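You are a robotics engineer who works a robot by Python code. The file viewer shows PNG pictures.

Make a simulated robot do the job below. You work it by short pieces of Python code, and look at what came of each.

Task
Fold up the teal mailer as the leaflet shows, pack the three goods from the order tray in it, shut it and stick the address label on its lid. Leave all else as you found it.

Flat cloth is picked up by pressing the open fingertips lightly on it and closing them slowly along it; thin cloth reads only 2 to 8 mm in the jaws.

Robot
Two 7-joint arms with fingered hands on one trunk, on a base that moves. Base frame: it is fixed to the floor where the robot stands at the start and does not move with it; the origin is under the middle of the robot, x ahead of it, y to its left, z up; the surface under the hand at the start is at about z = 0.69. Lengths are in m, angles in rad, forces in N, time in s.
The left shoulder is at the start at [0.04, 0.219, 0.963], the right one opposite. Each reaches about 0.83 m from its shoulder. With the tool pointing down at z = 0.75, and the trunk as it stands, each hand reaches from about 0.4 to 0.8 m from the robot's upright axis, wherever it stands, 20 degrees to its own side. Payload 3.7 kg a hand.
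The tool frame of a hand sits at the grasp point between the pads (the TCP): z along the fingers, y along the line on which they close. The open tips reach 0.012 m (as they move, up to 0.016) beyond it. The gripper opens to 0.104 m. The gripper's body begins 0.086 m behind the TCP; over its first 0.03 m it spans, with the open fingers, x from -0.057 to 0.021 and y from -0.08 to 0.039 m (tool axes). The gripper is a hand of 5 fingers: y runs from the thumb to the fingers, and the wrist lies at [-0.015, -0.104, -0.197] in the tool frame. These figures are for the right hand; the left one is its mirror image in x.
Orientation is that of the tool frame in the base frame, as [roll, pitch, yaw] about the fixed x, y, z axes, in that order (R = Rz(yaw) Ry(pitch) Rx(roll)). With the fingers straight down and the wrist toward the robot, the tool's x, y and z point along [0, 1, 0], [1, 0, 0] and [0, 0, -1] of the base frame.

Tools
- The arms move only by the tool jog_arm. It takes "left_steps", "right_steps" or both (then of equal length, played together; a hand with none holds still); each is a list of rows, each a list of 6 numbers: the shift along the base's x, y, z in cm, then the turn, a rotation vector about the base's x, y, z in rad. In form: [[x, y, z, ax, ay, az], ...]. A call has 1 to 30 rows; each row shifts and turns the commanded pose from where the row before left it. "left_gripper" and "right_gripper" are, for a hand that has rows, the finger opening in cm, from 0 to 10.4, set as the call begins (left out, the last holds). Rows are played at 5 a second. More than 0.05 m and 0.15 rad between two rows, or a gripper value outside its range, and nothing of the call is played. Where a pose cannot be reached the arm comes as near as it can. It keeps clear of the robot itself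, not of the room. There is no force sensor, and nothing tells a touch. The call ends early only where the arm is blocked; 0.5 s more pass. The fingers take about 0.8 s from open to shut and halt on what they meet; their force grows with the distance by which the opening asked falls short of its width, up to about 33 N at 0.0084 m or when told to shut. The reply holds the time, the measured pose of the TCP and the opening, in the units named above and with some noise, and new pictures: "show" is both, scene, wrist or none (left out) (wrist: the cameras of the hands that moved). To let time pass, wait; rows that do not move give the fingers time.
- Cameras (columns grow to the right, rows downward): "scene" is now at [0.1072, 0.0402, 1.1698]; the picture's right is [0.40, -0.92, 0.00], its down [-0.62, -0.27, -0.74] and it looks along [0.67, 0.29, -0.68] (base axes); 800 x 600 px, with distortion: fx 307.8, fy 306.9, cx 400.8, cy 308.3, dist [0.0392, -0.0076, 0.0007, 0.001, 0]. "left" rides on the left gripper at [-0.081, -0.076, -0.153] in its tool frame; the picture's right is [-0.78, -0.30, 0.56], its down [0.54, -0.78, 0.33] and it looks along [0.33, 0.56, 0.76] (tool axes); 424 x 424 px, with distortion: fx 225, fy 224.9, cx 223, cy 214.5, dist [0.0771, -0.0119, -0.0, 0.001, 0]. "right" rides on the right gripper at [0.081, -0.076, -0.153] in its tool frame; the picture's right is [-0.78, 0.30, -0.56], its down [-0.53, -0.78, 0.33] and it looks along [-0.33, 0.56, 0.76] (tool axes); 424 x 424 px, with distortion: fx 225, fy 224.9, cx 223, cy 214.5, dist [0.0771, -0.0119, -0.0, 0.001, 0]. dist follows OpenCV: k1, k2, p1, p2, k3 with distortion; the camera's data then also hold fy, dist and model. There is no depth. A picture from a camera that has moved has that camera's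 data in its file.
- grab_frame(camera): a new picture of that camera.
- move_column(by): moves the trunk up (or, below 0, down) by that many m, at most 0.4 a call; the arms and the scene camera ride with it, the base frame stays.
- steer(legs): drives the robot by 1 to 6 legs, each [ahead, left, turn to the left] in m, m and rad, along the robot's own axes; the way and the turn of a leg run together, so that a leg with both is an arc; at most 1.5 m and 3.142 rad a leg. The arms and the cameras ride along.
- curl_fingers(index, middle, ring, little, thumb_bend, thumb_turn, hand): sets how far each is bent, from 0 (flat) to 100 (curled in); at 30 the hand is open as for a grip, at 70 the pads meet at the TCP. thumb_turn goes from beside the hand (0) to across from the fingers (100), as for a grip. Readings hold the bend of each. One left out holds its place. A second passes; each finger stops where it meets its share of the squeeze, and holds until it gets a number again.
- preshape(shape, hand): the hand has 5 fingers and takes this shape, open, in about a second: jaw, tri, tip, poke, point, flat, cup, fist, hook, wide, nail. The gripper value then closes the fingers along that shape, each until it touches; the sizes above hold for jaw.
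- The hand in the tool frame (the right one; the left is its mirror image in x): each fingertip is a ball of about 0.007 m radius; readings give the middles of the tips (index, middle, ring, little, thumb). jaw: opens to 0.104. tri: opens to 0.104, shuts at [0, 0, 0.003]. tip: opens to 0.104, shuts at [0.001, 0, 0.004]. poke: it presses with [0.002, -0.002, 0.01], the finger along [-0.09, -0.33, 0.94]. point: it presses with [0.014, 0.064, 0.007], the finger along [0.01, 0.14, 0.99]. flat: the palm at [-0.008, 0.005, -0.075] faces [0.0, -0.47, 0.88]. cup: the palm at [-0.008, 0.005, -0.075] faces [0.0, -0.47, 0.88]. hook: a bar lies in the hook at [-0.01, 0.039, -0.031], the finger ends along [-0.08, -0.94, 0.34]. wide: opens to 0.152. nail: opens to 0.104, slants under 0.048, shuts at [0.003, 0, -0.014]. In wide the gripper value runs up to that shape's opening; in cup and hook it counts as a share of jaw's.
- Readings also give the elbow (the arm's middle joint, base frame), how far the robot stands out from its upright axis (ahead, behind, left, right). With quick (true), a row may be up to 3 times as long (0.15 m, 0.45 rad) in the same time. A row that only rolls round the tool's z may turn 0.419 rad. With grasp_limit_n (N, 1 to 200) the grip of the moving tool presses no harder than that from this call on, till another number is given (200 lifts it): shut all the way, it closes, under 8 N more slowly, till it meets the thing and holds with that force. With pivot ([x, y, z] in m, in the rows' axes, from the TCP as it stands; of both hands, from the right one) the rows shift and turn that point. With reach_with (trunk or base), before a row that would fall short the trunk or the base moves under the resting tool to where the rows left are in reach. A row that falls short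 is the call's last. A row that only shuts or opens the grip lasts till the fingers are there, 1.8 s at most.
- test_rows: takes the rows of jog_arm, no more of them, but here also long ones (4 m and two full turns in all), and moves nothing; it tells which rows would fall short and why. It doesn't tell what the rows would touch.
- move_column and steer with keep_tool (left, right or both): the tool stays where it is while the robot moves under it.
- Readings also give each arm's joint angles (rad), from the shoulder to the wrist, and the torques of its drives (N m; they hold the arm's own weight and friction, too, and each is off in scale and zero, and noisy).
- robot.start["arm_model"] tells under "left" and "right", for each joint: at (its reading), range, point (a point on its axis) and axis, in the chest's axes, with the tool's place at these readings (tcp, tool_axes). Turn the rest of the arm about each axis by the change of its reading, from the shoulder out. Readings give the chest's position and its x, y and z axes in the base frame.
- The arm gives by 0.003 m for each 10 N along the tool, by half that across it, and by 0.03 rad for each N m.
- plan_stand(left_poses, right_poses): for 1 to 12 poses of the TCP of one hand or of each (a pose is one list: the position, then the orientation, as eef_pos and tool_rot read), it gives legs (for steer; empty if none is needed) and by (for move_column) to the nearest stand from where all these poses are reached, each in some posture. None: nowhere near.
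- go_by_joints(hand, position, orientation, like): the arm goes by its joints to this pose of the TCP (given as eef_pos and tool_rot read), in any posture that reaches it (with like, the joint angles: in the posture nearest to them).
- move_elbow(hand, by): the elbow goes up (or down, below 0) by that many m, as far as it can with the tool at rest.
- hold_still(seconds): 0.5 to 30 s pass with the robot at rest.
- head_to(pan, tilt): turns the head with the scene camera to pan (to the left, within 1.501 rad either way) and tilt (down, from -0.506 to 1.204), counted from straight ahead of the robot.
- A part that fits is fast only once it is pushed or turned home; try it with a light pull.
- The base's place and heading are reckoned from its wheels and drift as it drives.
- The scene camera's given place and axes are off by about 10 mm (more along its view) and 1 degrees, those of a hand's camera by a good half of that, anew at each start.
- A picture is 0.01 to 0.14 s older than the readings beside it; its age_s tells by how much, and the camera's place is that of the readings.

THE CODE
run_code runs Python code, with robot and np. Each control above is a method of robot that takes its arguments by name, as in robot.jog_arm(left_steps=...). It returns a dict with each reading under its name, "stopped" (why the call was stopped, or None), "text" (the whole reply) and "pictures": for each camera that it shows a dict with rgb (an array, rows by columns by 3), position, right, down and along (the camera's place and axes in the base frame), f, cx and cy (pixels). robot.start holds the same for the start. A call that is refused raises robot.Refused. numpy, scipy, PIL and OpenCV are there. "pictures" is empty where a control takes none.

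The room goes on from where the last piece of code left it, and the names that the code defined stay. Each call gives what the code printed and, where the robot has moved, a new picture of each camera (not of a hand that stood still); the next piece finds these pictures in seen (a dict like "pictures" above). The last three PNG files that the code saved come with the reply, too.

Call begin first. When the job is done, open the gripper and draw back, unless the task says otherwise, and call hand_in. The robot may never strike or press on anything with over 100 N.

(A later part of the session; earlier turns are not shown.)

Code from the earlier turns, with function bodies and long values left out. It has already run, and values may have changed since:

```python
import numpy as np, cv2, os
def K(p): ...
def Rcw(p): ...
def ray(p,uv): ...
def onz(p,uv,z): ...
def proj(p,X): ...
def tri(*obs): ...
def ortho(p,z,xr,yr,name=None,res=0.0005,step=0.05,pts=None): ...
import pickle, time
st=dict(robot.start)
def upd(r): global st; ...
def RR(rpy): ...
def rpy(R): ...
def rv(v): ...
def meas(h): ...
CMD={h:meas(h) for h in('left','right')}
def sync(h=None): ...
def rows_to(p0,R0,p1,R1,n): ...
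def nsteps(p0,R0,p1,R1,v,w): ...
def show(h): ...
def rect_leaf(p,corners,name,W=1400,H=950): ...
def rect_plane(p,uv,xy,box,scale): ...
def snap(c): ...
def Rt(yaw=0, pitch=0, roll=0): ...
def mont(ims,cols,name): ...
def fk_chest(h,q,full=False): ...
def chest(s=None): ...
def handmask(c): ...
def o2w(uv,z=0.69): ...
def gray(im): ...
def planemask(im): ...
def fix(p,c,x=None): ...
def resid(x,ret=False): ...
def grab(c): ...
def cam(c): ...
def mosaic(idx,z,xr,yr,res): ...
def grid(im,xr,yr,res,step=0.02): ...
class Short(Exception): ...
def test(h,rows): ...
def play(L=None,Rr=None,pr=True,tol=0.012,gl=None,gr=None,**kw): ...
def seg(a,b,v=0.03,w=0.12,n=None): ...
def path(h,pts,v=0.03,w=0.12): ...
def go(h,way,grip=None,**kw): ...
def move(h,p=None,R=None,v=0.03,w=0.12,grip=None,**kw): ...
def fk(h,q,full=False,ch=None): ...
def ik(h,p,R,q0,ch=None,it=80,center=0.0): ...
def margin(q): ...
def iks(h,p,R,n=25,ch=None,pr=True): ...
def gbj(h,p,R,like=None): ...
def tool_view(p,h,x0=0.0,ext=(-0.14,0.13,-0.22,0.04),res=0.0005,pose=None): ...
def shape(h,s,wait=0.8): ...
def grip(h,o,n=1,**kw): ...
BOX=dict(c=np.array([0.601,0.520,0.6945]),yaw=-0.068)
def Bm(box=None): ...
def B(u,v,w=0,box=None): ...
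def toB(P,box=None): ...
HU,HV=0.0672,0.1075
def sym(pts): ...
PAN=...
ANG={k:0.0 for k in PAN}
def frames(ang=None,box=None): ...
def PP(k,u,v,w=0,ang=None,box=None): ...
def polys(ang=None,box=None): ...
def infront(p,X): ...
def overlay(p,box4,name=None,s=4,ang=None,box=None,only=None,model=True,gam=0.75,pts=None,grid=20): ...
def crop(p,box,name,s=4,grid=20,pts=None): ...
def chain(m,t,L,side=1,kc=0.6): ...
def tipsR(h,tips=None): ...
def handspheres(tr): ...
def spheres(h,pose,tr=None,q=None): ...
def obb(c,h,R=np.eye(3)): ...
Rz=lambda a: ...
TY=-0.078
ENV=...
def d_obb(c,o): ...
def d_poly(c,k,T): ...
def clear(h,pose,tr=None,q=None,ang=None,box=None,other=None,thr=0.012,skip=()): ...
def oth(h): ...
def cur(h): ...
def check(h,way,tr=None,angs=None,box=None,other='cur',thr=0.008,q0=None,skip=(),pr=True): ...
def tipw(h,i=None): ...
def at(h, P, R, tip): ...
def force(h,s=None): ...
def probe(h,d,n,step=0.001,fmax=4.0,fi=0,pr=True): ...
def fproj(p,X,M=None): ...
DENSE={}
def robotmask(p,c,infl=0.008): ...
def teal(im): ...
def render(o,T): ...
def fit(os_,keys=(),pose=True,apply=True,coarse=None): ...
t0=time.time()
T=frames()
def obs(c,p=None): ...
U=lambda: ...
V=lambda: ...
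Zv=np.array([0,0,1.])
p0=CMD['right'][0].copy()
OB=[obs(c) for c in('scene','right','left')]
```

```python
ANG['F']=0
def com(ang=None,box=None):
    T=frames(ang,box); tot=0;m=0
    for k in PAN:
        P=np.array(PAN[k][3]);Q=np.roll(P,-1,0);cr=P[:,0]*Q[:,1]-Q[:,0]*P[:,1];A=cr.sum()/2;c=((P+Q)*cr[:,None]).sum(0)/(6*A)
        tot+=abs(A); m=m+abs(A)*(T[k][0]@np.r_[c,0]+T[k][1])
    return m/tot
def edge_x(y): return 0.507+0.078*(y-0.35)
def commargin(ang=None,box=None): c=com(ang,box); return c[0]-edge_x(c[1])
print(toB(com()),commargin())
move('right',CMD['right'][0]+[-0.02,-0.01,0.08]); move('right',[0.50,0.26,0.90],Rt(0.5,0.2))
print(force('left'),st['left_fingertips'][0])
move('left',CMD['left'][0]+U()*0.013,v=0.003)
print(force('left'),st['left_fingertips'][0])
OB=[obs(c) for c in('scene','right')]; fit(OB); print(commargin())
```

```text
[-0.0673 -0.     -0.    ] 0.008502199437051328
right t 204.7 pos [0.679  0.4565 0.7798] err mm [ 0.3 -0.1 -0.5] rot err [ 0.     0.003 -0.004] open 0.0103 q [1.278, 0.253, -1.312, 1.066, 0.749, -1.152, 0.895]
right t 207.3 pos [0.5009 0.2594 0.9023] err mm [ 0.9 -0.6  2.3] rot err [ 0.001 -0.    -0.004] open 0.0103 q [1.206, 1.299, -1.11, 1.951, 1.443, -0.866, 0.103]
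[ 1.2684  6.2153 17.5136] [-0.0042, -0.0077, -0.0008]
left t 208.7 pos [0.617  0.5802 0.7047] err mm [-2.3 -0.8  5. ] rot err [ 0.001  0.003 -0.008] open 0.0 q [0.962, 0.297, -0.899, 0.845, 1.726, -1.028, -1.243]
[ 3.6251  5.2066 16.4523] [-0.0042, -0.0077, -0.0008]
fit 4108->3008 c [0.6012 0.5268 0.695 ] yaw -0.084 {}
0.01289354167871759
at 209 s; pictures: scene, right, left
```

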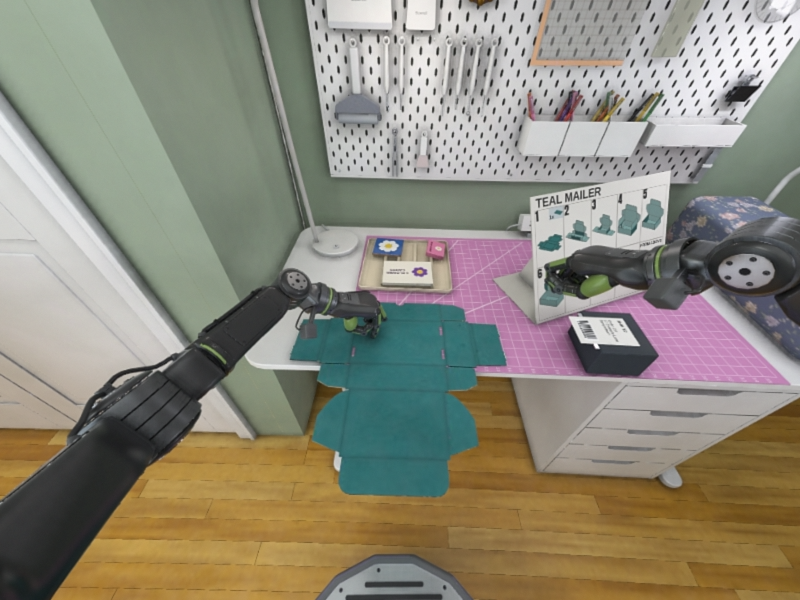

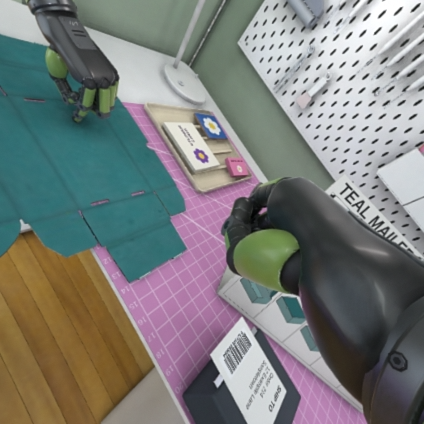

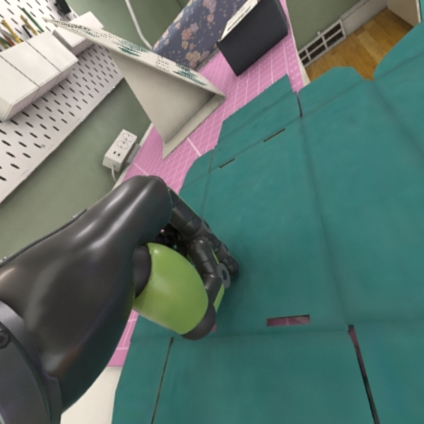

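```python
move('left',CMD['left'][0]+[0,0,0.008],v=0.002); print(force('left'))
move('left',CMD['left'][0]+[0,0,0.05]); print(force('left'))
shape('left','jaw'); grip('left',6.0,4); print(st['left_fingertips'])
shape('right','point'); print(st['right_fingertips'])
OB=[obs(c) for c in('scene','left')]; fit(OB); print(commargin())
RH=Rt(BOX['yaw']-0.9,0.0)
hp=B(0.005,0.035,0.0125)
check('left',path('left',[(hp+[0,0,0.04],RH),(hp,RH)]))
move('left',hp+[0,0,0.03],RH); move('left',hp+[0,0,0.006],v=0.012)
probe('left',[0,0,-1],14,fmax=4.5); print(st['left_fingertips'],toB(tipw('left')))
```

```text
left t 209.9 pos [0.6189 0.5805 0.7087] err mm [-0.4 -0.5  1. ] rot err [ 0.001  0.002 -0.007] open 0.0 q [0.969, 0.3, -0.897, 0.853, 1.719, -1.03, -1.23]
[ 1.2088  4.8773 22.648 ]
left t 210.7 pos [0.6182 0.5777 0.7589] err mm [-1.1 -3.3  1.2] rot err [ 0.002  0.    -0.005] open 0.0 q [1.028, 0.361, -0.934, 0.991, 1.719, -1.047, -1.08]
[-0.2916  5.8097 23.2839]
[[-0.0063, 0.0374, 0.0039], [0.0113, 0.0376, 0.003], [0.0271, 0.0378, -0.0003], [0.0436, 0.0402, -0.0122], [0.0004, -0.0385, 0.0031]]
[[0.0137, 0.0627, 0.0001], [-0.0097, -0.0071, -0.057], [-0.0244, -0.0103, -0.0627], [-0.0363, -0.01, -0.0675], [0.0181, 0.0313, -0.0269]]
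fit 3537->3431 c [0.6026 0.528  0.695 ] yaw -0.084 {}
0.01419994167871752
left n 7 margin 0.73 ikerr 0.0000 {'idxT~base': (0, 6), 'thbT~base': (1, 6), 'midT~base': (1, 6), 'ringT~base': (4, 6), 'idxT~desk': (5, 6), 'thbT~desk': (5, 6), 'midT~desk': (5, 6)}
left t 218.4 pos [0.6096 0.5615 0.7396] err mm [-0.9 -1.   2.1] rot err [-0.002 -0.004 -0.001] open 0.0619 q [1.124, 0.354, -1.204, 1.201, 1.234, -0.951, -0.208]
left t 219.2 pos [0.609  0.5612 0.7158] err mm [-1.5 -1.3  2.3] rot err [-0.002 -0.002 -0.004] open 0.0619 q [1.089, 0.333, -1.208, 1.152, 1.23, -0.915, -0.25]
0 cmd [ 5.  35.  17.5] err [-1.8 -0.8  3.1] tip [21.4  0.8 16.8] [-0.0063, 0.0374, 0.0039] dF [0. 0. 0.]
1 cmd [ 5.  35.  16.5] err [-0.2 -0.6  2.1] tip [23.   1.1 14.8] [-0.0063, 0.0374, 0.0039] dF [0. 0. 0.]
2 cmd [ 5.  35.  15.5] err [-0.3 -0.4  2.9] tip [22.9  1.3 14.6] [-0.0063, 0.0374, 0.0039] dF [-0.2 -0.1 -0. ]
3 cmd [ 5.  35.  14.5] err [0.2 0.4 2.5] tip [23.3  2.2 13.2] [-0.0063, 0.0374, 0.0039] dF [ 0.9 -1.4 -0.9]
4 cmd [ 5.  35.  13.5] err [-1.9  0.2  1.5] tip [21.3  1.8 11.2] [-0.0063, 0.0374, 0.0039] dF [ 0.5 -1.2 -0.3]
5 cmd [ 5.  35.  12.5] err [-1.7 -1.3  1.4] tip [21.6  0.3 10.1] [-0.0063, 0.0374, 0.0039] dF [ 0.4 -0.6 -0.2]
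6 cmd [ 5.  35.  11.5] err [-2.6 -2.1  2.4] tip [20.8 -0.6 10.1] [-0.0063, 0.0374, 0.0039] dF [ 0.8 -1.5 -1. ]
7 cmd [ 5.  35.  10.5] err [-2.7 -2.2  3.3] tip [20.7 -0.7 10. ] [-0.0063, 0.0374, 0.0039] dF [-0.3 -0.2 -0.5]
8 cmd [ 5.  35.   9.5] err [-2.7 -2.1  4. ] tip [20.7 -0.6  9.8] [-0.0063, 0.0374, 0.0039] dF [ 0.7 -0.3 -2.4]
9 cmd [ 5.  35.   8.5] err [-0.5 -0.9  4.2] tip [22.8  0.8  9. ] [-0.0063, 0.0374, 0.0039] dF [-0.6  0.1 -3.2]
10 cmd [ 5.  35.   7.5] err [-0.3 -1.1  5. ] tip [23.   0.6  8.8] [-0.0063, 0.0374, 0.0039] dF [-0.2 -0.5 -3.3]
11 cmd [ 5.  35.   6.5] err [ 0.1 -1.4  6.5] tip [23.3  0.4  9.1] [-0.0063, 0.0374, 0.0039] dF [ 0.5  0.2 -5. ]
[[-0.0063, 0.0374, 0.0039], [0.0123, 0.0367, 0.0044], [0.0271, 0.0378, -0.0003], [0.0436, 0.0402, -0.0122], [0.0004, -0.0385, 0.0031]] [[ 0.0233  0.0004  0.0091]
 [ 0.0375  0.0124  0.0086]
 [ 0.0499  0.0207  0.0133]
 [ 0.0643  0.029   0.0252]
 [-0.0183  0.0642  0.0099]]
at 225 s; pictures: scene, right, left
```

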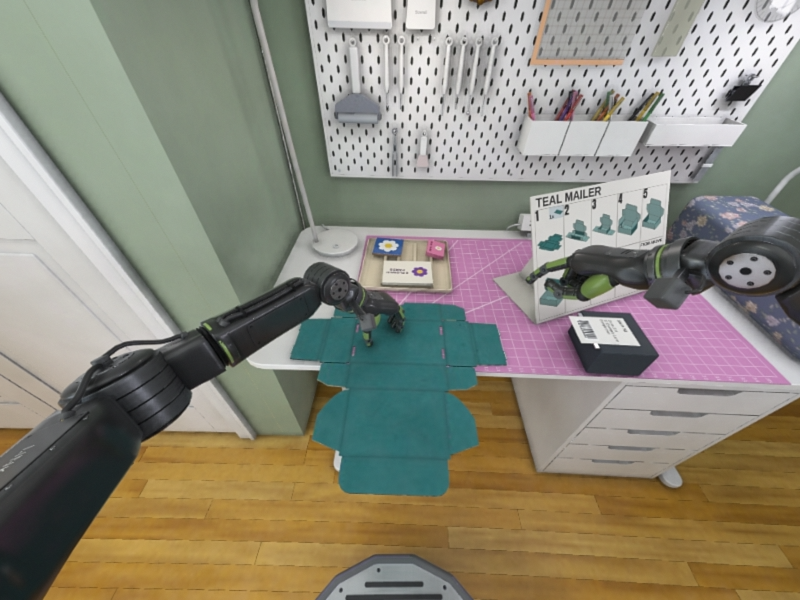

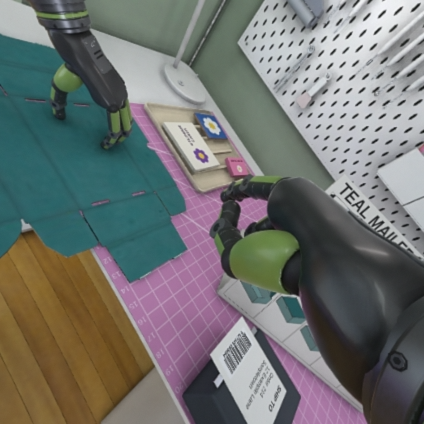

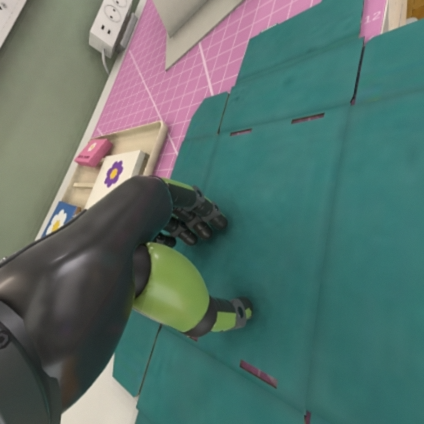

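```python
def dragway(h,dyaw,dxy,piv,v=0.004,w=0.03):
    p0,Q0=CMD[h]; piv=np.array([piv[0],piv[1],p0[2]]); d=np.array([dxy[0],dxy[1],0.])
    n=max(1,int(np.ceil(abs(dyaw)/w)),int(np.ceil((np.linalg.norm(d)+abs(dyaw)*np.linalg.norm(p0-piv))/v)))
    return [(piv+d*k/n+Rz(dyaw*k/n)@(p0-piv),Rz(dyaw*k/n)@Q0) for k in range(1,n+1)]
def drag(h,dyaw,dxy,piv,**kw):
    go(h,dragway(h,dyaw,dxy,piv,**kw)); piv=np.array([piv[0],piv[1],BOX['c'][2]])
    BOX['c']=piv+[dxy[0],dxy[1],0]+Rz(dyaw)@(BOX['c']-piv); BOX['yaw']+=dyaw; print('expected',BOX)
drag('left',-0.2,(-0.002,0.0),com())
print(force('left'),st['left_fingertips'])
OB=[obs(c) for c in('scene','right')]; fit(OB,coarse=[8]); print(commargin())
```

```text
left t 227.0 pos [0.6119 0.5454 0.7077] err mm [-0.8 -1.6  6.2] rot err [-0.007 -0.001 -0.001] open 0.0591 q [1.096, 0.237, -1.166, 0.965, 1.393, -0.962, -0.607]
expected {'c': array([0.5981, 0.5148, 0.695 ]), 'yaw': np.float64(-0.28400000000000003)}
[-2.0004  3.8915 21.1335] [[-0.0063, 0.0374, 0.0039], [0.0114, 0.0372, 0.0042], [0.0271, 0.0378, -0.0003], [0.0436, 0.0402, -0.0122], [0.001, -0.0362, 0.0035]]
fit 12374->2855 c [0.6025 0.5232 0.695 ] yaw -0.091 {}
0.014520884564499292
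at 227 s; pictures: scene, left
```

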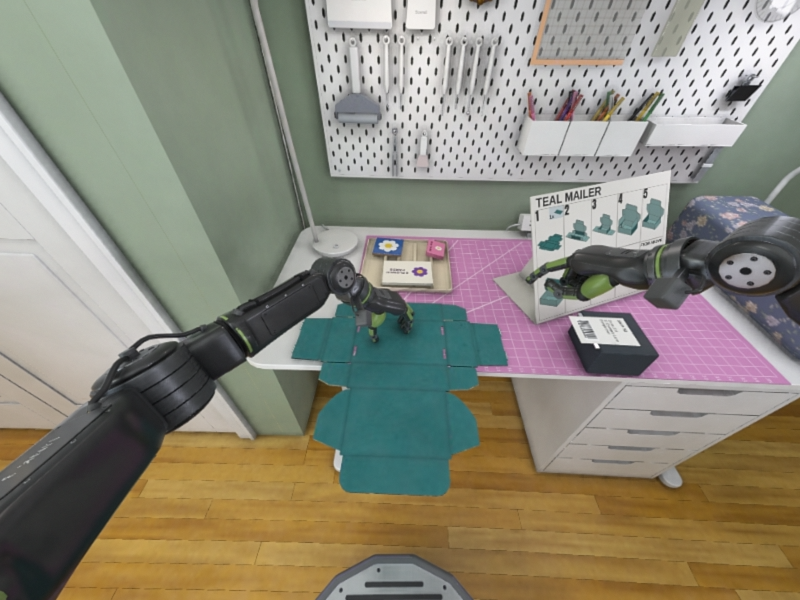

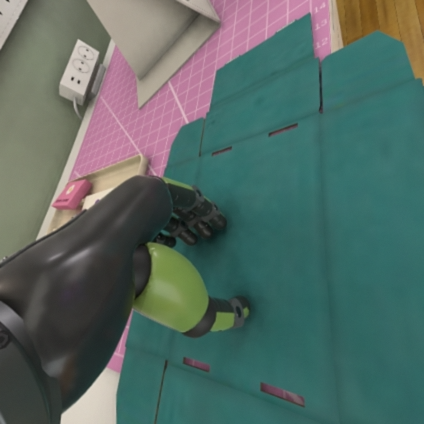

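```python
PT=np.array([0.0137,0.0627,0.0001])   # point-shape index tip
def rotbox(dyaw,piv,box=None):
    b=box or BOX; piv=np.array([piv[0],piv[1],b['c'][2]]); return dict(c=piv+Rz(dyaw)@(b['c']-piv),yaw=b['yaw']+dyaw)
for yaw,pitch in[(0.6,-0.2),(1.0,-0.2),(1.3,-0.3),(0.3,0.0)]:
    R=Rt(yaw,pitch)
    a=at('right',B(-0.282,-0.115,-0.012),R,PT); b=at('right',B(-0.282,-0.10,-0.012,rotbox(-0.21,B(-0.02,0))),R,PT)
    print(yaw,pitch); check('right',path('right',[(a[0]+[0,0,0.08],R),a,b]),skip=('tuck',))
```

```text
0.6 -0.2
right n 16 margin 0.02 ikerr 0.0664 {}
1.0 -0.2
right n 16 margin 0.04 ikerr 0.0000 {}
1.3 -0.3
right n 15 margin 0.17 ikerr 0.0000 {}
0.3 0.0
right n 17 margin 0.02 ikerr 0.1581 {}
at 227 s; pictures: none, as the robot has not moved
```

```python
R=Rt(1.45,-0.3)
a=at('right',B(-0.282,-0.115,-0.010),R,PT)
way=path('right',[(a[0]+[0.06,-0.04,0.12],R),(a[0]+[0,0,0.04],R)]); check('right',way); go('right',way)
move('right',a[0],v=0.012)
move('right',a[0]+V()*0.045,v=0.004)
OB=[obs(c) for c in('scene','left')]; fit(OB,coarse=[8]); print(commargin(),force('left'))
```

```text
right n 13 margin 0.27 ikerr 0.0000 {}
right t 230.1 pos [0.3156 0.3723 0.7437] err mm [-2.  -0.9  0.1] rot err [-0.005 -0.005 -0.003] open 0.0959 q [1.075, 1.042, -1.403, 2.258, 1.311, -1.196, -0.316]
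right t 231.6 pos [0.317  0.3725 0.7056] err mm [-0.6 -0.7  2. ] rot err [-0.004 -0.006 -0.003] open 0.0959 q [0.995, 1.018, -1.443, 2.19, 1.223, -1.124, -0.351]
right t 234.5 pos [0.3193 0.416  0.7054] err mm [-2.4 -2.   1.8] rot err [-0.005 -0.005 -0.003] open 0.0959 q [1.0, 0.871, -1.447, 2.178, 1.159, -1.182, -0.22]
fit 10584->4329 c [0.5995 0.5318 0.695 ] yaw -0.171 {}
0.011136997658235392 [-2.0783  4.5226 21.9058]
at 235 s; pictures: scene, right
```

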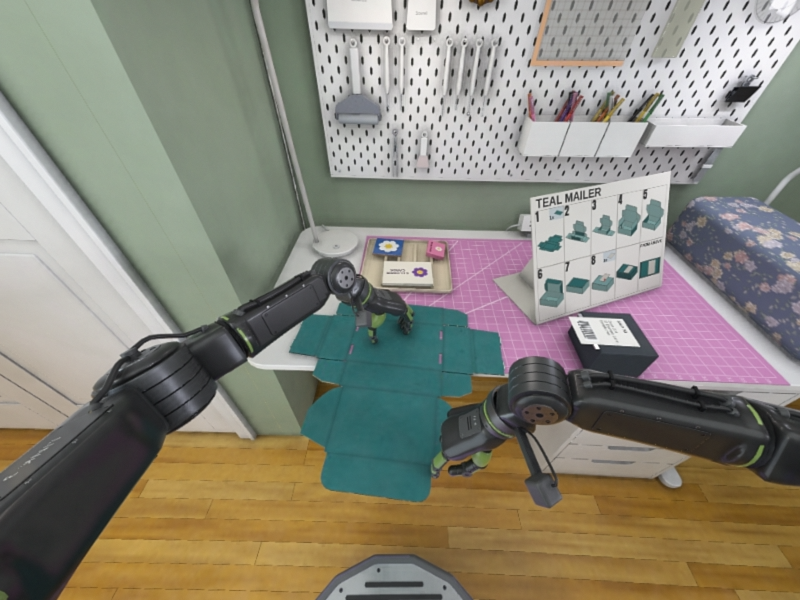

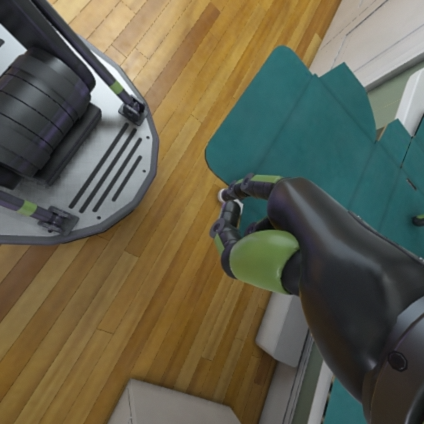

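```python
move('right',CMD['right'][0]+V()*0.036+U()*0.005,v=0.004)
move('right',CMD['right'][0]-V()*0.015,v=0.008)
move('left',CMD['left'][0]+[0,0,-0.0015]); print(force('left'),st['left_fingertips'])
move('right',CMD['right'][0]+[0.02,-0.10,0.03])
BOX['yaw']-=0.085; BOX['c'][1]+=0.008
OB=[obs(c) for c in('scene','left','right')]; fit(OB,coarse=[8]); print(commargin(),force('left'))
c=B(-0.061,-0.2385); print(c,edge_x(c[1])-c[0],toB(tipw('left')))
overlay(OB[0]['p'],(270,280,530,510),'a.png',4);
```

```text
right t 237.0 pos [0.3293 0.4516 0.7044] err mm [-3.5 -1.   0.8] rot err [-0.004 -0.004  0.002] open 0.0 q [1.031, 0.749, -1.471, 2.126, 1.14, -1.208, -0.15]
right t 237.9 pos [0.3289 0.4372 0.7051] err mm [-1.3 -0.7  1.5] rot err [-0.003 -0.006 -0.005] open 0.0 q [1.026, 0.799, -1.464, 2.14, 1.154, -1.19, -0.183]
left t 238.3 pos [0.6119 0.5457 0.7069] err mm [-0.8 -1.3  6.9] rot err [-0.01   0.001 -0.001] open 0.0594 q [1.094, 0.236, -1.164, 0.958, 1.395, -0.958, -0.614]
[-1.8598  4.8228 19.8742] [[-0.0058, 0.0375, 0.0043], [0.0113, 0.0363, 0.003], [0.0271, 0.0378, -0.0003], [0.0436, 0.0402, -0.0122], [-0.0013, -0.0389, 0.0021]]
right t 239.7 pos [0.3469 0.3383 0.7345] err mm [-3.3  0.4  0.9] rot err [-0.003 -0.006 -0.005] open 0.0 q [1.07, 1.082, -1.379, 2.121, 1.401, -1.169, -0.51]
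fit 8024->5521 c [0.6047 0.5354 0.695 ] yaw -0.274 {}
0.0170582400795255 [ 0.5088  5.6326 20.0609]
[0.4815 0.3223 0.695 ] 0.023356469074183872 [[ 0.0225 -0.0223  0.0076]
 [ 0.0354 -0.0111  0.0081]
 [ 0.0486 -0.0023  0.0121]
 [ 0.0632  0.0059  0.0239]
 [-0.0195  0.0403  0.0087]]
at 240 s; pictures: scene, right, a.png
```

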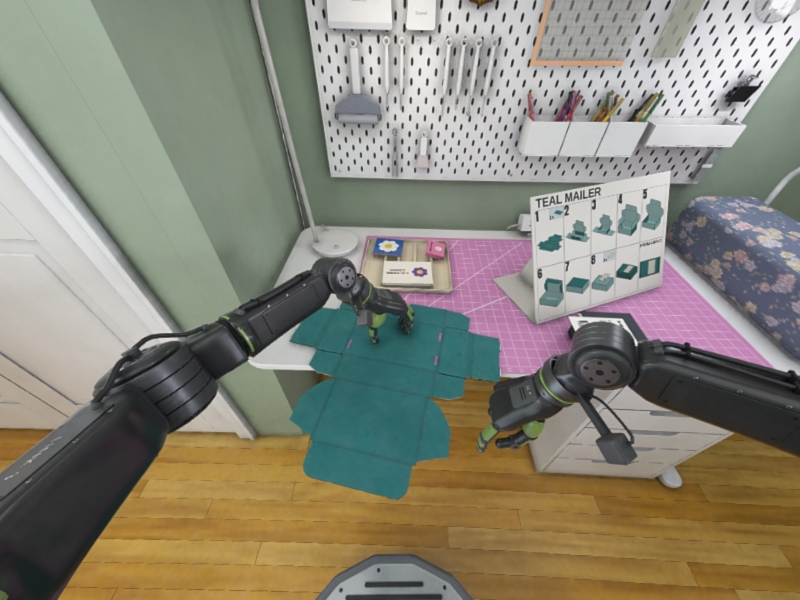

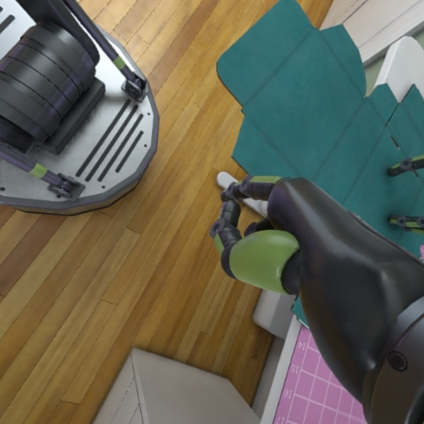

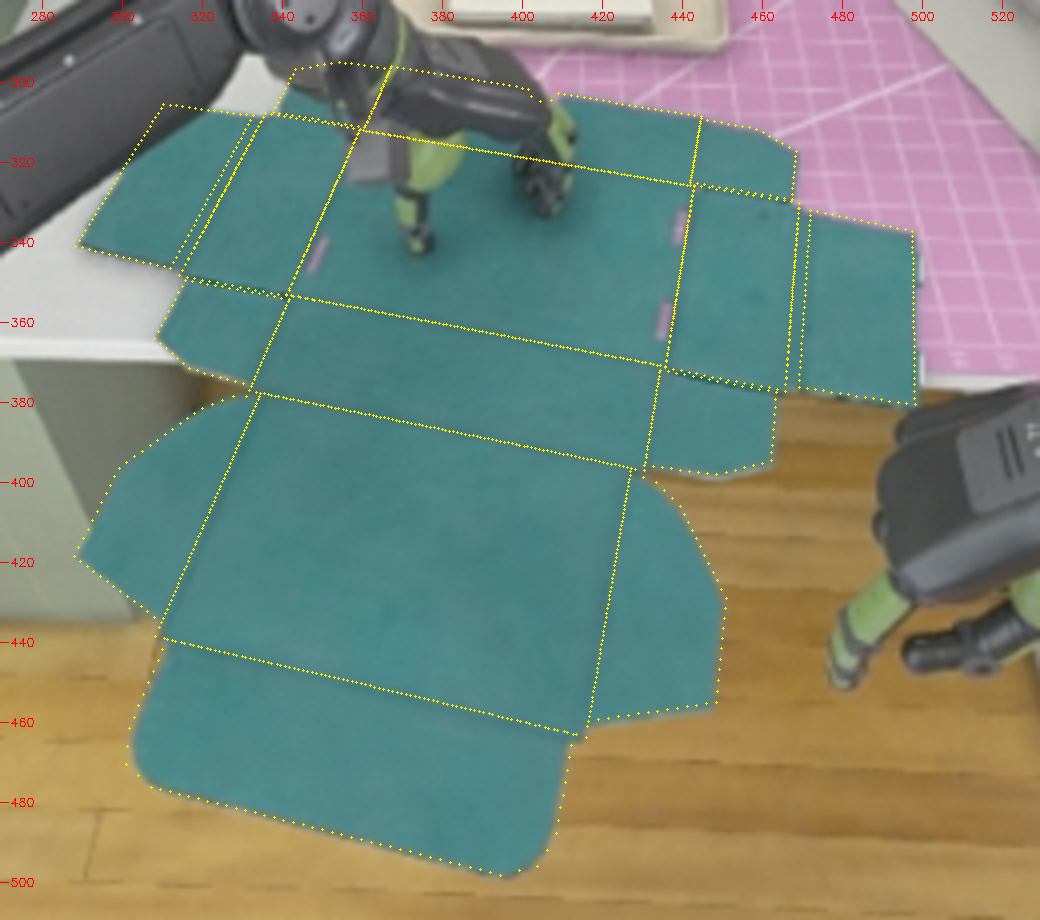

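```python
def side_pt(s,th,r,u,off=0.0085):
    t=np.radians(th); return B(u,s*(HV+r*np.cos(t)+off*np.sin(t)),r*np.sin(t)-off*np.cos(t))
Rr_=Rt(0.35,1.33)
ths=[-3,0,4,8,12,16,20,25,30,35,40,45,50,55,60]
us=np.interp(ths,[0,10,25,40],[-0.058,-0.057,-0.047,-0.040])
arc=[at('right',side_pt(-1,t,0.120,u),Rr_,PT) for t,u in zip(ths,us)]
pre=(arc[0][0]+[-0.03,-0.02,0],Rr_)
way=path('right',[(np.array([0.38,0.26,0.76]),Rt(0.9,0.6)),(pre[0]+[-0.01,-0.02,0.0],Rr_),pre])
_,q=check('right',way)
check('right',[pre]+arc,q0=q,angs=[{'SR':0}]+[{'SR':max(t,0)} for t in ths],thr=0.012)
iks('right',*arc[0]);
```

```text
right n 18 margin 0.02 ikerr 0.0972 {}
right n 16 margin 0.19 ikerr 0.0000 {'idxT~IR': (-2, 2), 'idx~IR': (-2, 6), 'idxT~desk': (9, 1)}
right [ 0.18  0.54 -0.89  0.91  0.67  1.24  0.05] margin 0.77 elbow [0.1  0.19 0.79]
right [ 0.01  0.17  0.07  0.91 -0.39  1.18  0.52] margin 0.57 elbow [0.06 0.29 0.75]
right [ 0.06 -0.01  0.48  0.91 -0.85  1.3   0.69] margin 0.39 elbow [0.08 0.34 0.75]
right [ 0.17 -0.15  0.87  0.91  1.9  -1.46 -2.35] margin 0.25 elbow [0.11 0.37 0.76]
at 240 s; pictures: none, as the robot has not moved
```

```python
def jway(h,q1,q0=None,n=20):
    q0=np.array(st[h+'_joint angles'] if q0 is None else q0); return [q0+(np.array(q1)-q0)*k/n for k in range(1,n+1)]
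def jcheck(h,qs,tr=None,thr=0.04,**kw):
    res={}; o=cur(oth(h))
    for i,q in enumerate(qs):
        for k,d in clear(h,fk(h,q),tr,q,other=o,thr=thr,**kw).items():
            if k not in res or d<res[k][0]: res[k]=(d,i)
    print({k:(round(d*1000),i) for k,(d,i) in sorted(res.items(),key=lambda x:x[1][0])[:10]})
    print(np.round([fk(h,q)[0] for q in qs[::4]],2).tolist())
move('right',[0.36,0.20,0.76],Rt(0.9,0.2))
hov=(np.array([0.40,0.18,0.66]),Rr_)
q1,e=ik('right',*hov,[0.18,0.54,-0.89,0.91,0.67,1.24,0.05],center=0.3); print(q1,e,hov)
jcheck('right',jway('right',q1))
```

```text
right t 242.4 pos [0.359  0.1989 0.7614] err mm [-1.  -1.1  1.4] rot err [-0.002  0.003 -0.002] open 0.0 q [0.841, 1.642, -1.33, 1.939, 2.368, -0.562, -1.295]
[-0.1325  0.7881 -0.5349  1.0653  0.5277  1.3158  0.2956] 3.6235712749764156e-16 (array([0.4 , 0.18, 0.66]), array([[-0.3429,  0.224 ,  0.9123],
       [ 0.9394,  0.0818,  0.333 ],
       [ 0.    ,  0.9711, -0.2385]]))
{'mid~printer': (-27, 12), 'midT~printer': (-25, 10), 'ring~printer': (-24, 13), 'thb~printer': (-23, 10), 'ringT~printer': (-20, 10), 'lit~printer': (-18, 11), 'litT~printer': (-17, 11), 'thbT~printer': (-12, 10), 'ring~label': (-12, 9), 'mid~label': (-12, 9)}
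[[0.39, 0.18, 0.75], [0.48, 0.13, 0.72], [0.53, 0.11, 0.72], [0.53, 0.11, 0.71], [0.48, 0.14, 0.69]]
at 242 s; pictures: scene, right
```

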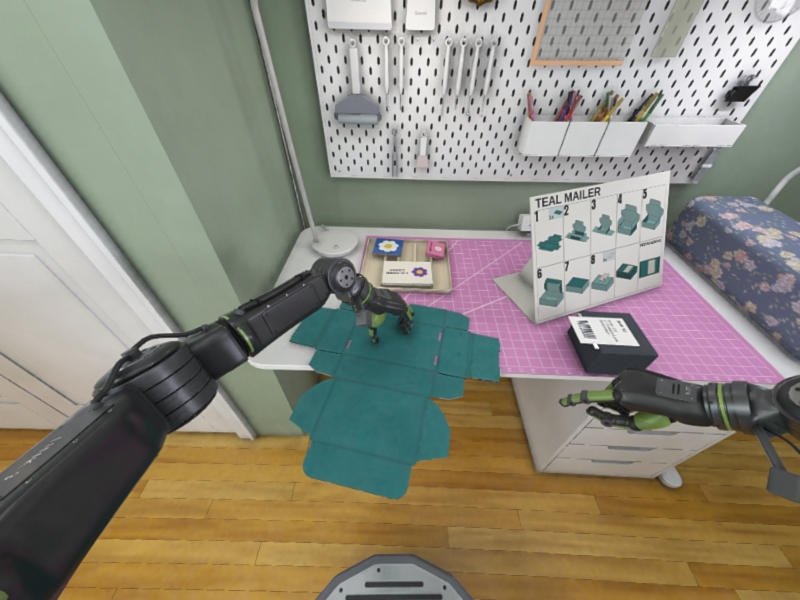

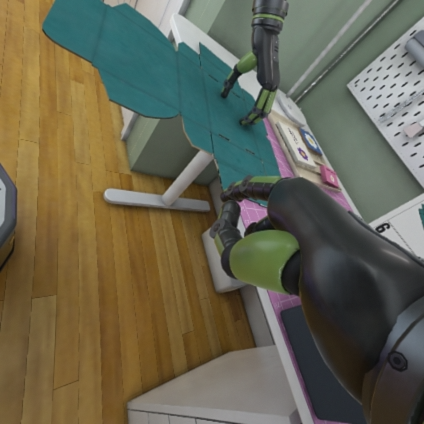

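```python
ENV['drawers']=obb((0.75,-0.20,0.33),(0.28,0.22,0.33),Rz(TY))
ENV['ctl']=obb((0.60,0.25,0.645),(0.05,0.07,0.025),Rz(TY))
v1=np.array([0.25,1.25,-1.0,1.55,1.9,-0.45,-0.8]); v2=np.array([-0.13,0.85,-0.6,1.10,1.0,0.25,-0.1])
jcheck('right',jway('right',v1)); jcheck('right',jway('right',v2,v1)); jcheck('right',jway('right',q1,v2))
print(fk('right',v1),fk('right',v2))
```

```text
{}
[[0.36, 0.2, 0.75], [0.37, 0.19, 0.72], [0.37, 0.18, 0.68], [0.36, 0.18, 0.64], [0.35, 0.18, 0.59]]
{}
[[0.34, 0.17, 0.55], [0.36, 0.15, 0.53], [0.38, 0.12, 0.51], [0.38, 0.11, 0.49], [0.37, 0.09, 0.47]]
{'idxT~desk': (37, 13)}
[[0.37, 0.09, 0.46], [0.39, 0.1, 0.5], [0.41, 0.11, 0.54], [0.42, 0.13, 0.59], [0.41, 0.16, 0.63]]
(array([0.3324, 0.1766, 0.561 ]), array([[-0.5026,  0.8489, -0.1635],
       [ 0.8442,  0.5227,  0.1188],
       [ 0.1863, -0.0784, -0.9794]])) (array([0.3566, 0.0854, 0.4563]), array([[ 0.0032,  0.9558,  0.2938],
       [ 0.9967,  0.0206, -0.0777],
       [-0.0804,  0.2931, -0.9527]]))
at 242 s; pictures: none, as the robot has not moved
```

```python
for q in (v1,v2,q1):
    gbj('right',*fk('right',q),like=q); print(st['chest position'],force('left'))
show('left')
```

```text
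right t 244.3 pos [0.3321 0.1771 0.5606] err mm [-0.3  0.5 -0.4] rot err [ 0.002 -0.001 -0.   ] open 0.0 q [0.209, 1.237, -0.946, 1.541, 1.89, -0.466, -0.806]
[0.0146, 0.5649, 1.0671] [-1.5982  5.7301 20.0296]
right t 246.1 pos [0.3544 0.0864 0.4575] err mm [-0.2 -0.4 -0.3] rot err [ 0.005 -0.001  0.   ] open 0.0 q [-0.133, 0.859, -0.611, 1.108, 1.023, 0.257, -0.11]
[0.0156, 0.5639, 1.0655] [-2.2621  5.8025 20.8705]
right t 248.3 pos [0.3995 0.1822 0.66  ] err mm [ 0.4  1.9 -0.1] rot err [ 0.001  0.004 -0.002] open 0.0 q [-0.126, 0.796, -0.557, 1.065, 0.548, 1.321, 0.288]
[0.0156, 0.5635, 1.0664] [-3.1283  6.6891 20.8692]
left t 248.3 pos [0.6128 0.5437 0.709 ] err mm [ 0.1 -3.3  9. ] rot err [-0.008 -0.001 -0.002] open 0.0609 q [1.094, 0.23, -1.164, 0.949, 1.398, -0.958, -0.623]
at 248 s; pictures: scene, right
```

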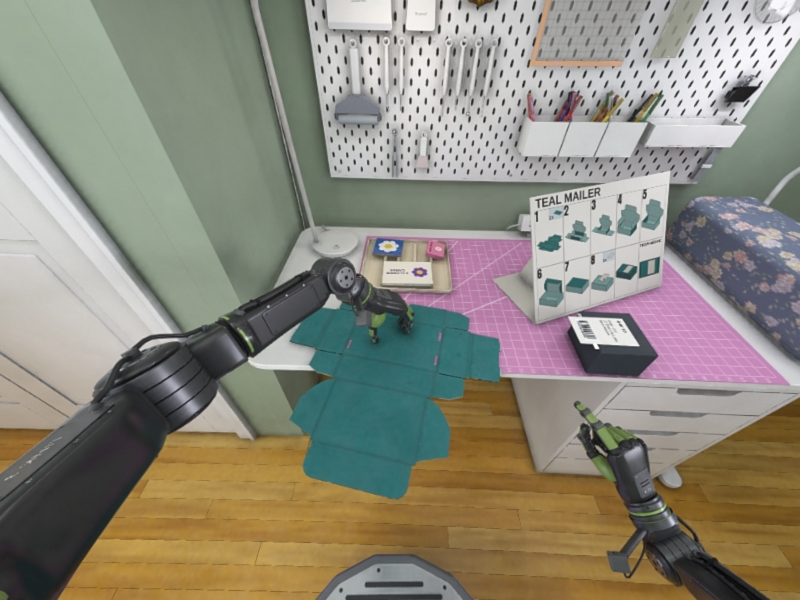

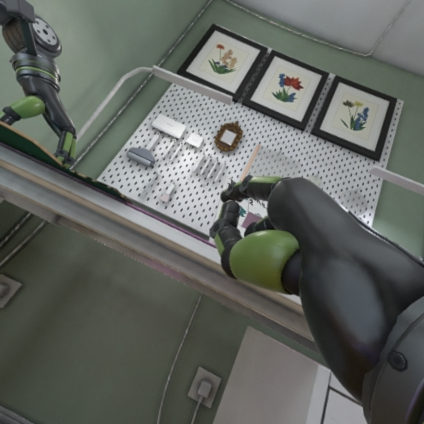

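```python
arc=[at('right',side_pt(-1,t,0.120,u),Rr_,PT) for t,u in zip(ths,us)]
pre=(arc[0][0]+[-0.025,-0.01,-0.006],Rr_)
way=path('right',[pre]); check('right',way); go('right',way)
move('right',arc[0][0]+[0,0,-0.004],v=0.005); print(toB(tipw('right',0)),force('right'))
go('right',arc[0:6]); print(toB(tipw('right',0)),force('right'),st['right_fingertips'][0])
ANG['SR']=20
OB=[obs(c) for c in('scene','left','right')]; fit(OB,['SR','IR'])
overlay(OB[0]['p'],(330,280,560,440),'a.png',5); overlay(OB[1]['p'],(150,0,424,250),'b.png',4);
```

```text
right n 5 margin 0.72 ikerr 0.0000 {}
right t 250.5 pos [0.4509 0.3032 0.6121] err mm [-2.2 -1.4 -1.3] rot err [ 0.001 -0.007 -0.003] open 0.0 q [0.045, 0.496, -0.639, 0.916, 0.435, 1.244, 0.152]
right t 252.2 pos [0.4773 0.3141 0.6161] err mm [-0.8 -0.5  0.7] rot err [ 0.003 -0.007 -0.002] open 0.0 q [0.112, 0.456, -0.648, 0.866, 0.421, 1.218, 0.162]
[-0.0588 -0.2276 -0.0176] [ 2.8782 -4.5776  8.795 ]
right t 253.9 pos [0.483  0.3142 0.6581] err mm [-0.3 -0.7 -0.9] rot err [ 0.    -0.006 -0.003] open 0.0 q [0.037, 0.548, -0.595, 1.138, 0.461, 1.054, 0.117]
[-0.0539 -0.2263  0.0234] [ 3.2831 -4.8025 10.1197] [0.0138, 0.062, -0.0003]
fit 18043->16410 c [0.6053 0.536  0.695 ] yaw -0.274 {'SR': np.float64(11.0), 'IR': np.float64(10.8)}
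at 254 s; pictures: scene, right, a.png, b.png
```

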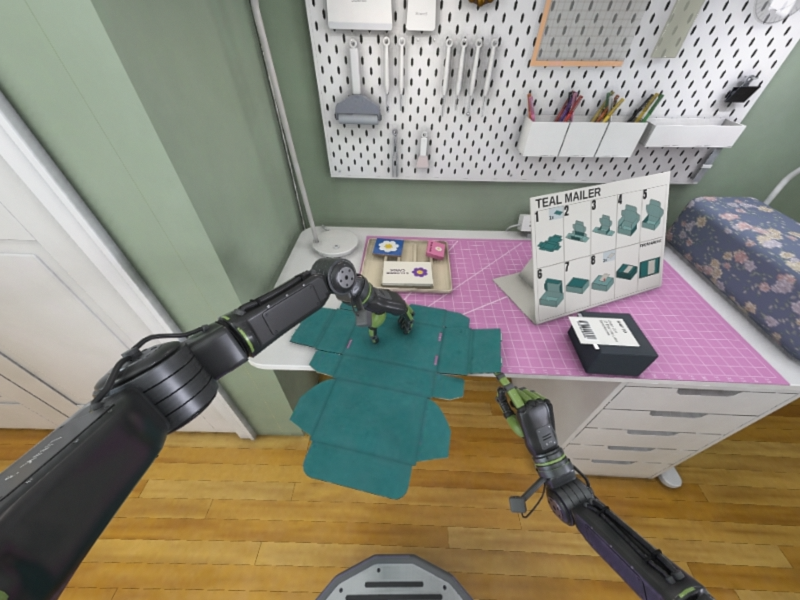

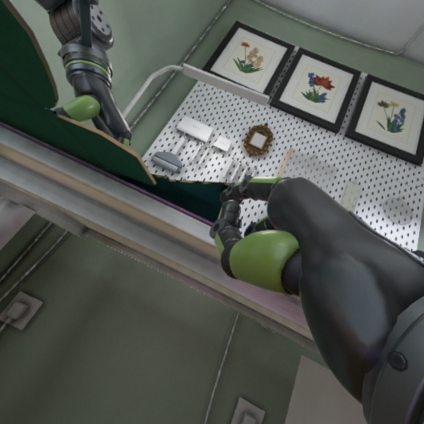

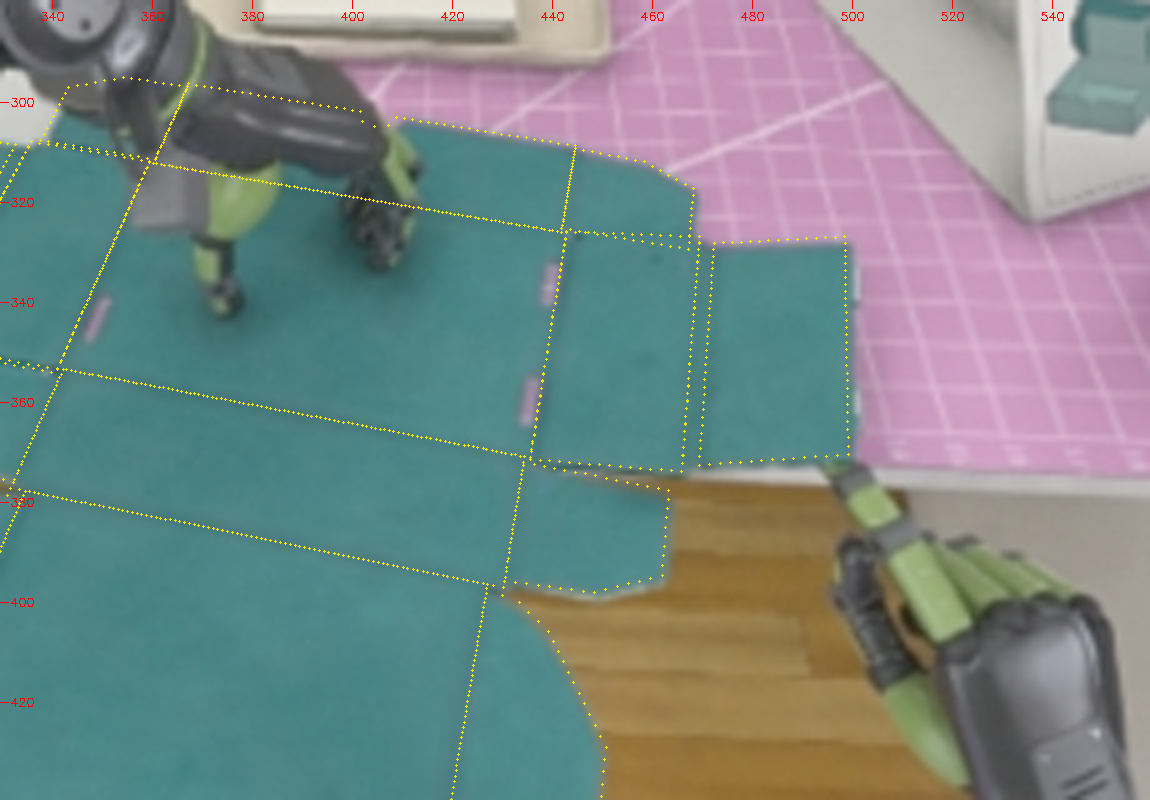

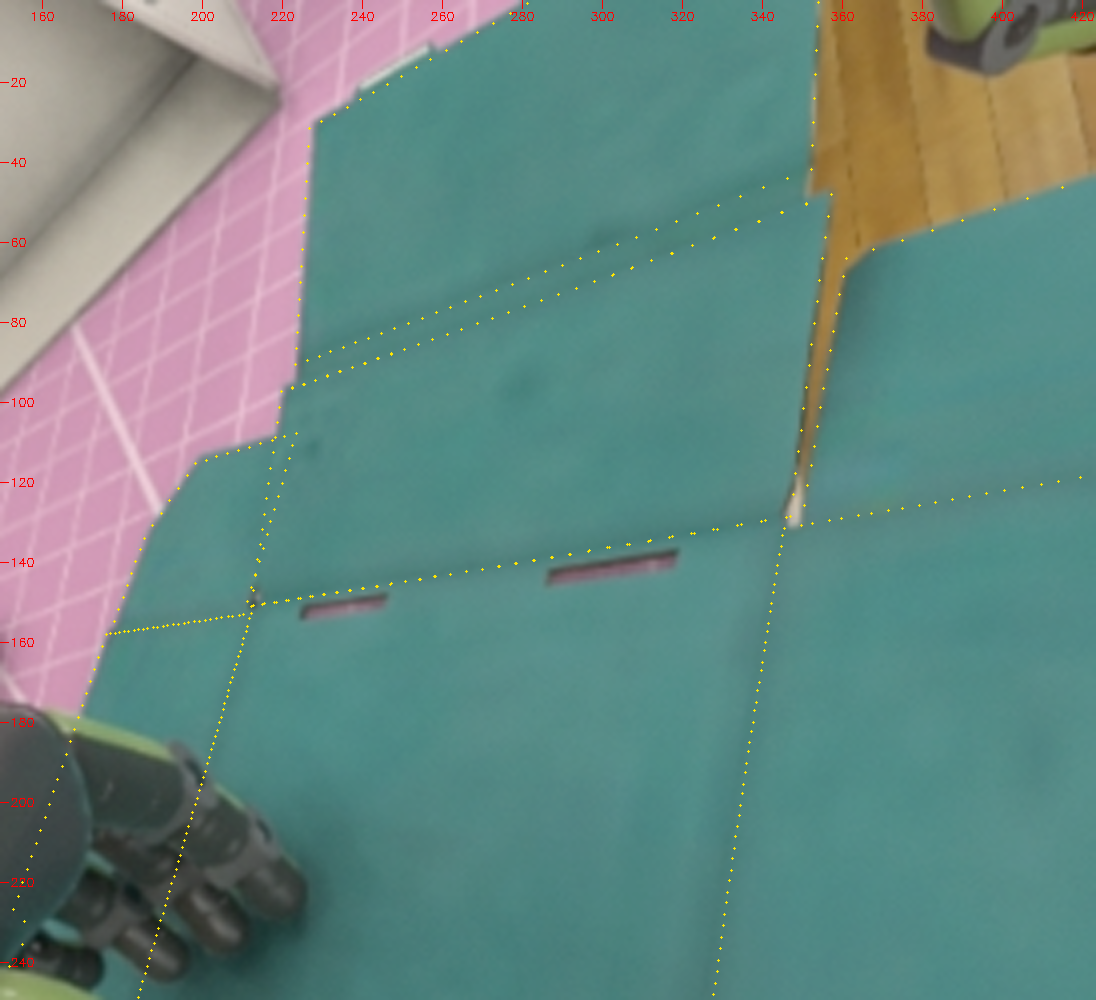

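```python
go('right',arc[6:11]); ANG.update(SR=30,IR=20)
OB=[obs(c) for c in('scene','left')]; fit(OB,['SR','IR'],coarse=[6]); print(force('right'),st['right_fingertips'][0])
go('right',arc[11:]); ANG.update(SR=48,IR=25)
OB=[obs(c) for c in('scene','left')]; fit(OB,['SR','IR'],coarse=[6]); print(force('right'),st['right_fingertips'][0])
overlay(OB[0]['p'],(330,260,560,420),'a.png',5); overlay(OB[1]['p'],(150,0,424,250),'b.png',4);
```

```text
right t 255.4 pos [0.5023 0.328  0.7068] err mm [ 0.9 -2.9  2. ] rot err [ 0.001 -0.005 -0.001] open 0.0 q [0.019, 0.581, -0.545, 1.353, 0.497, 0.873, 0.063]
fit 4501->4377 c [0.6059 0.536  0.695 ] yaw -0.274 {'SR': np.float64(30.0), 'IR': np.float64(22.4)}
[ 2.8234 -4.646  10.9627] [0.0135, 0.0619, -0.0002]
right t 256.7 pos [0.5087 0.3577 0.7325] err mm [-0.8 -2.1 -1.3] rot err [ 0.003 -0.005 -0.004] open 0.0959 q [0.002, 0.552, -0.515, 1.489, 0.515, 0.744, -0.012]
fit 5063->4611 c [0.6071 0.5384 0.695 ] yaw -0.269 {'SR': np.float64(48.0), 'IR': np.float64(23.8)}
[ 2.8411 -3.627  10.2822] [0.0137, 0.0631, -0.0004]
at 257 s; pictures: scene, right, a.png, b.png
```

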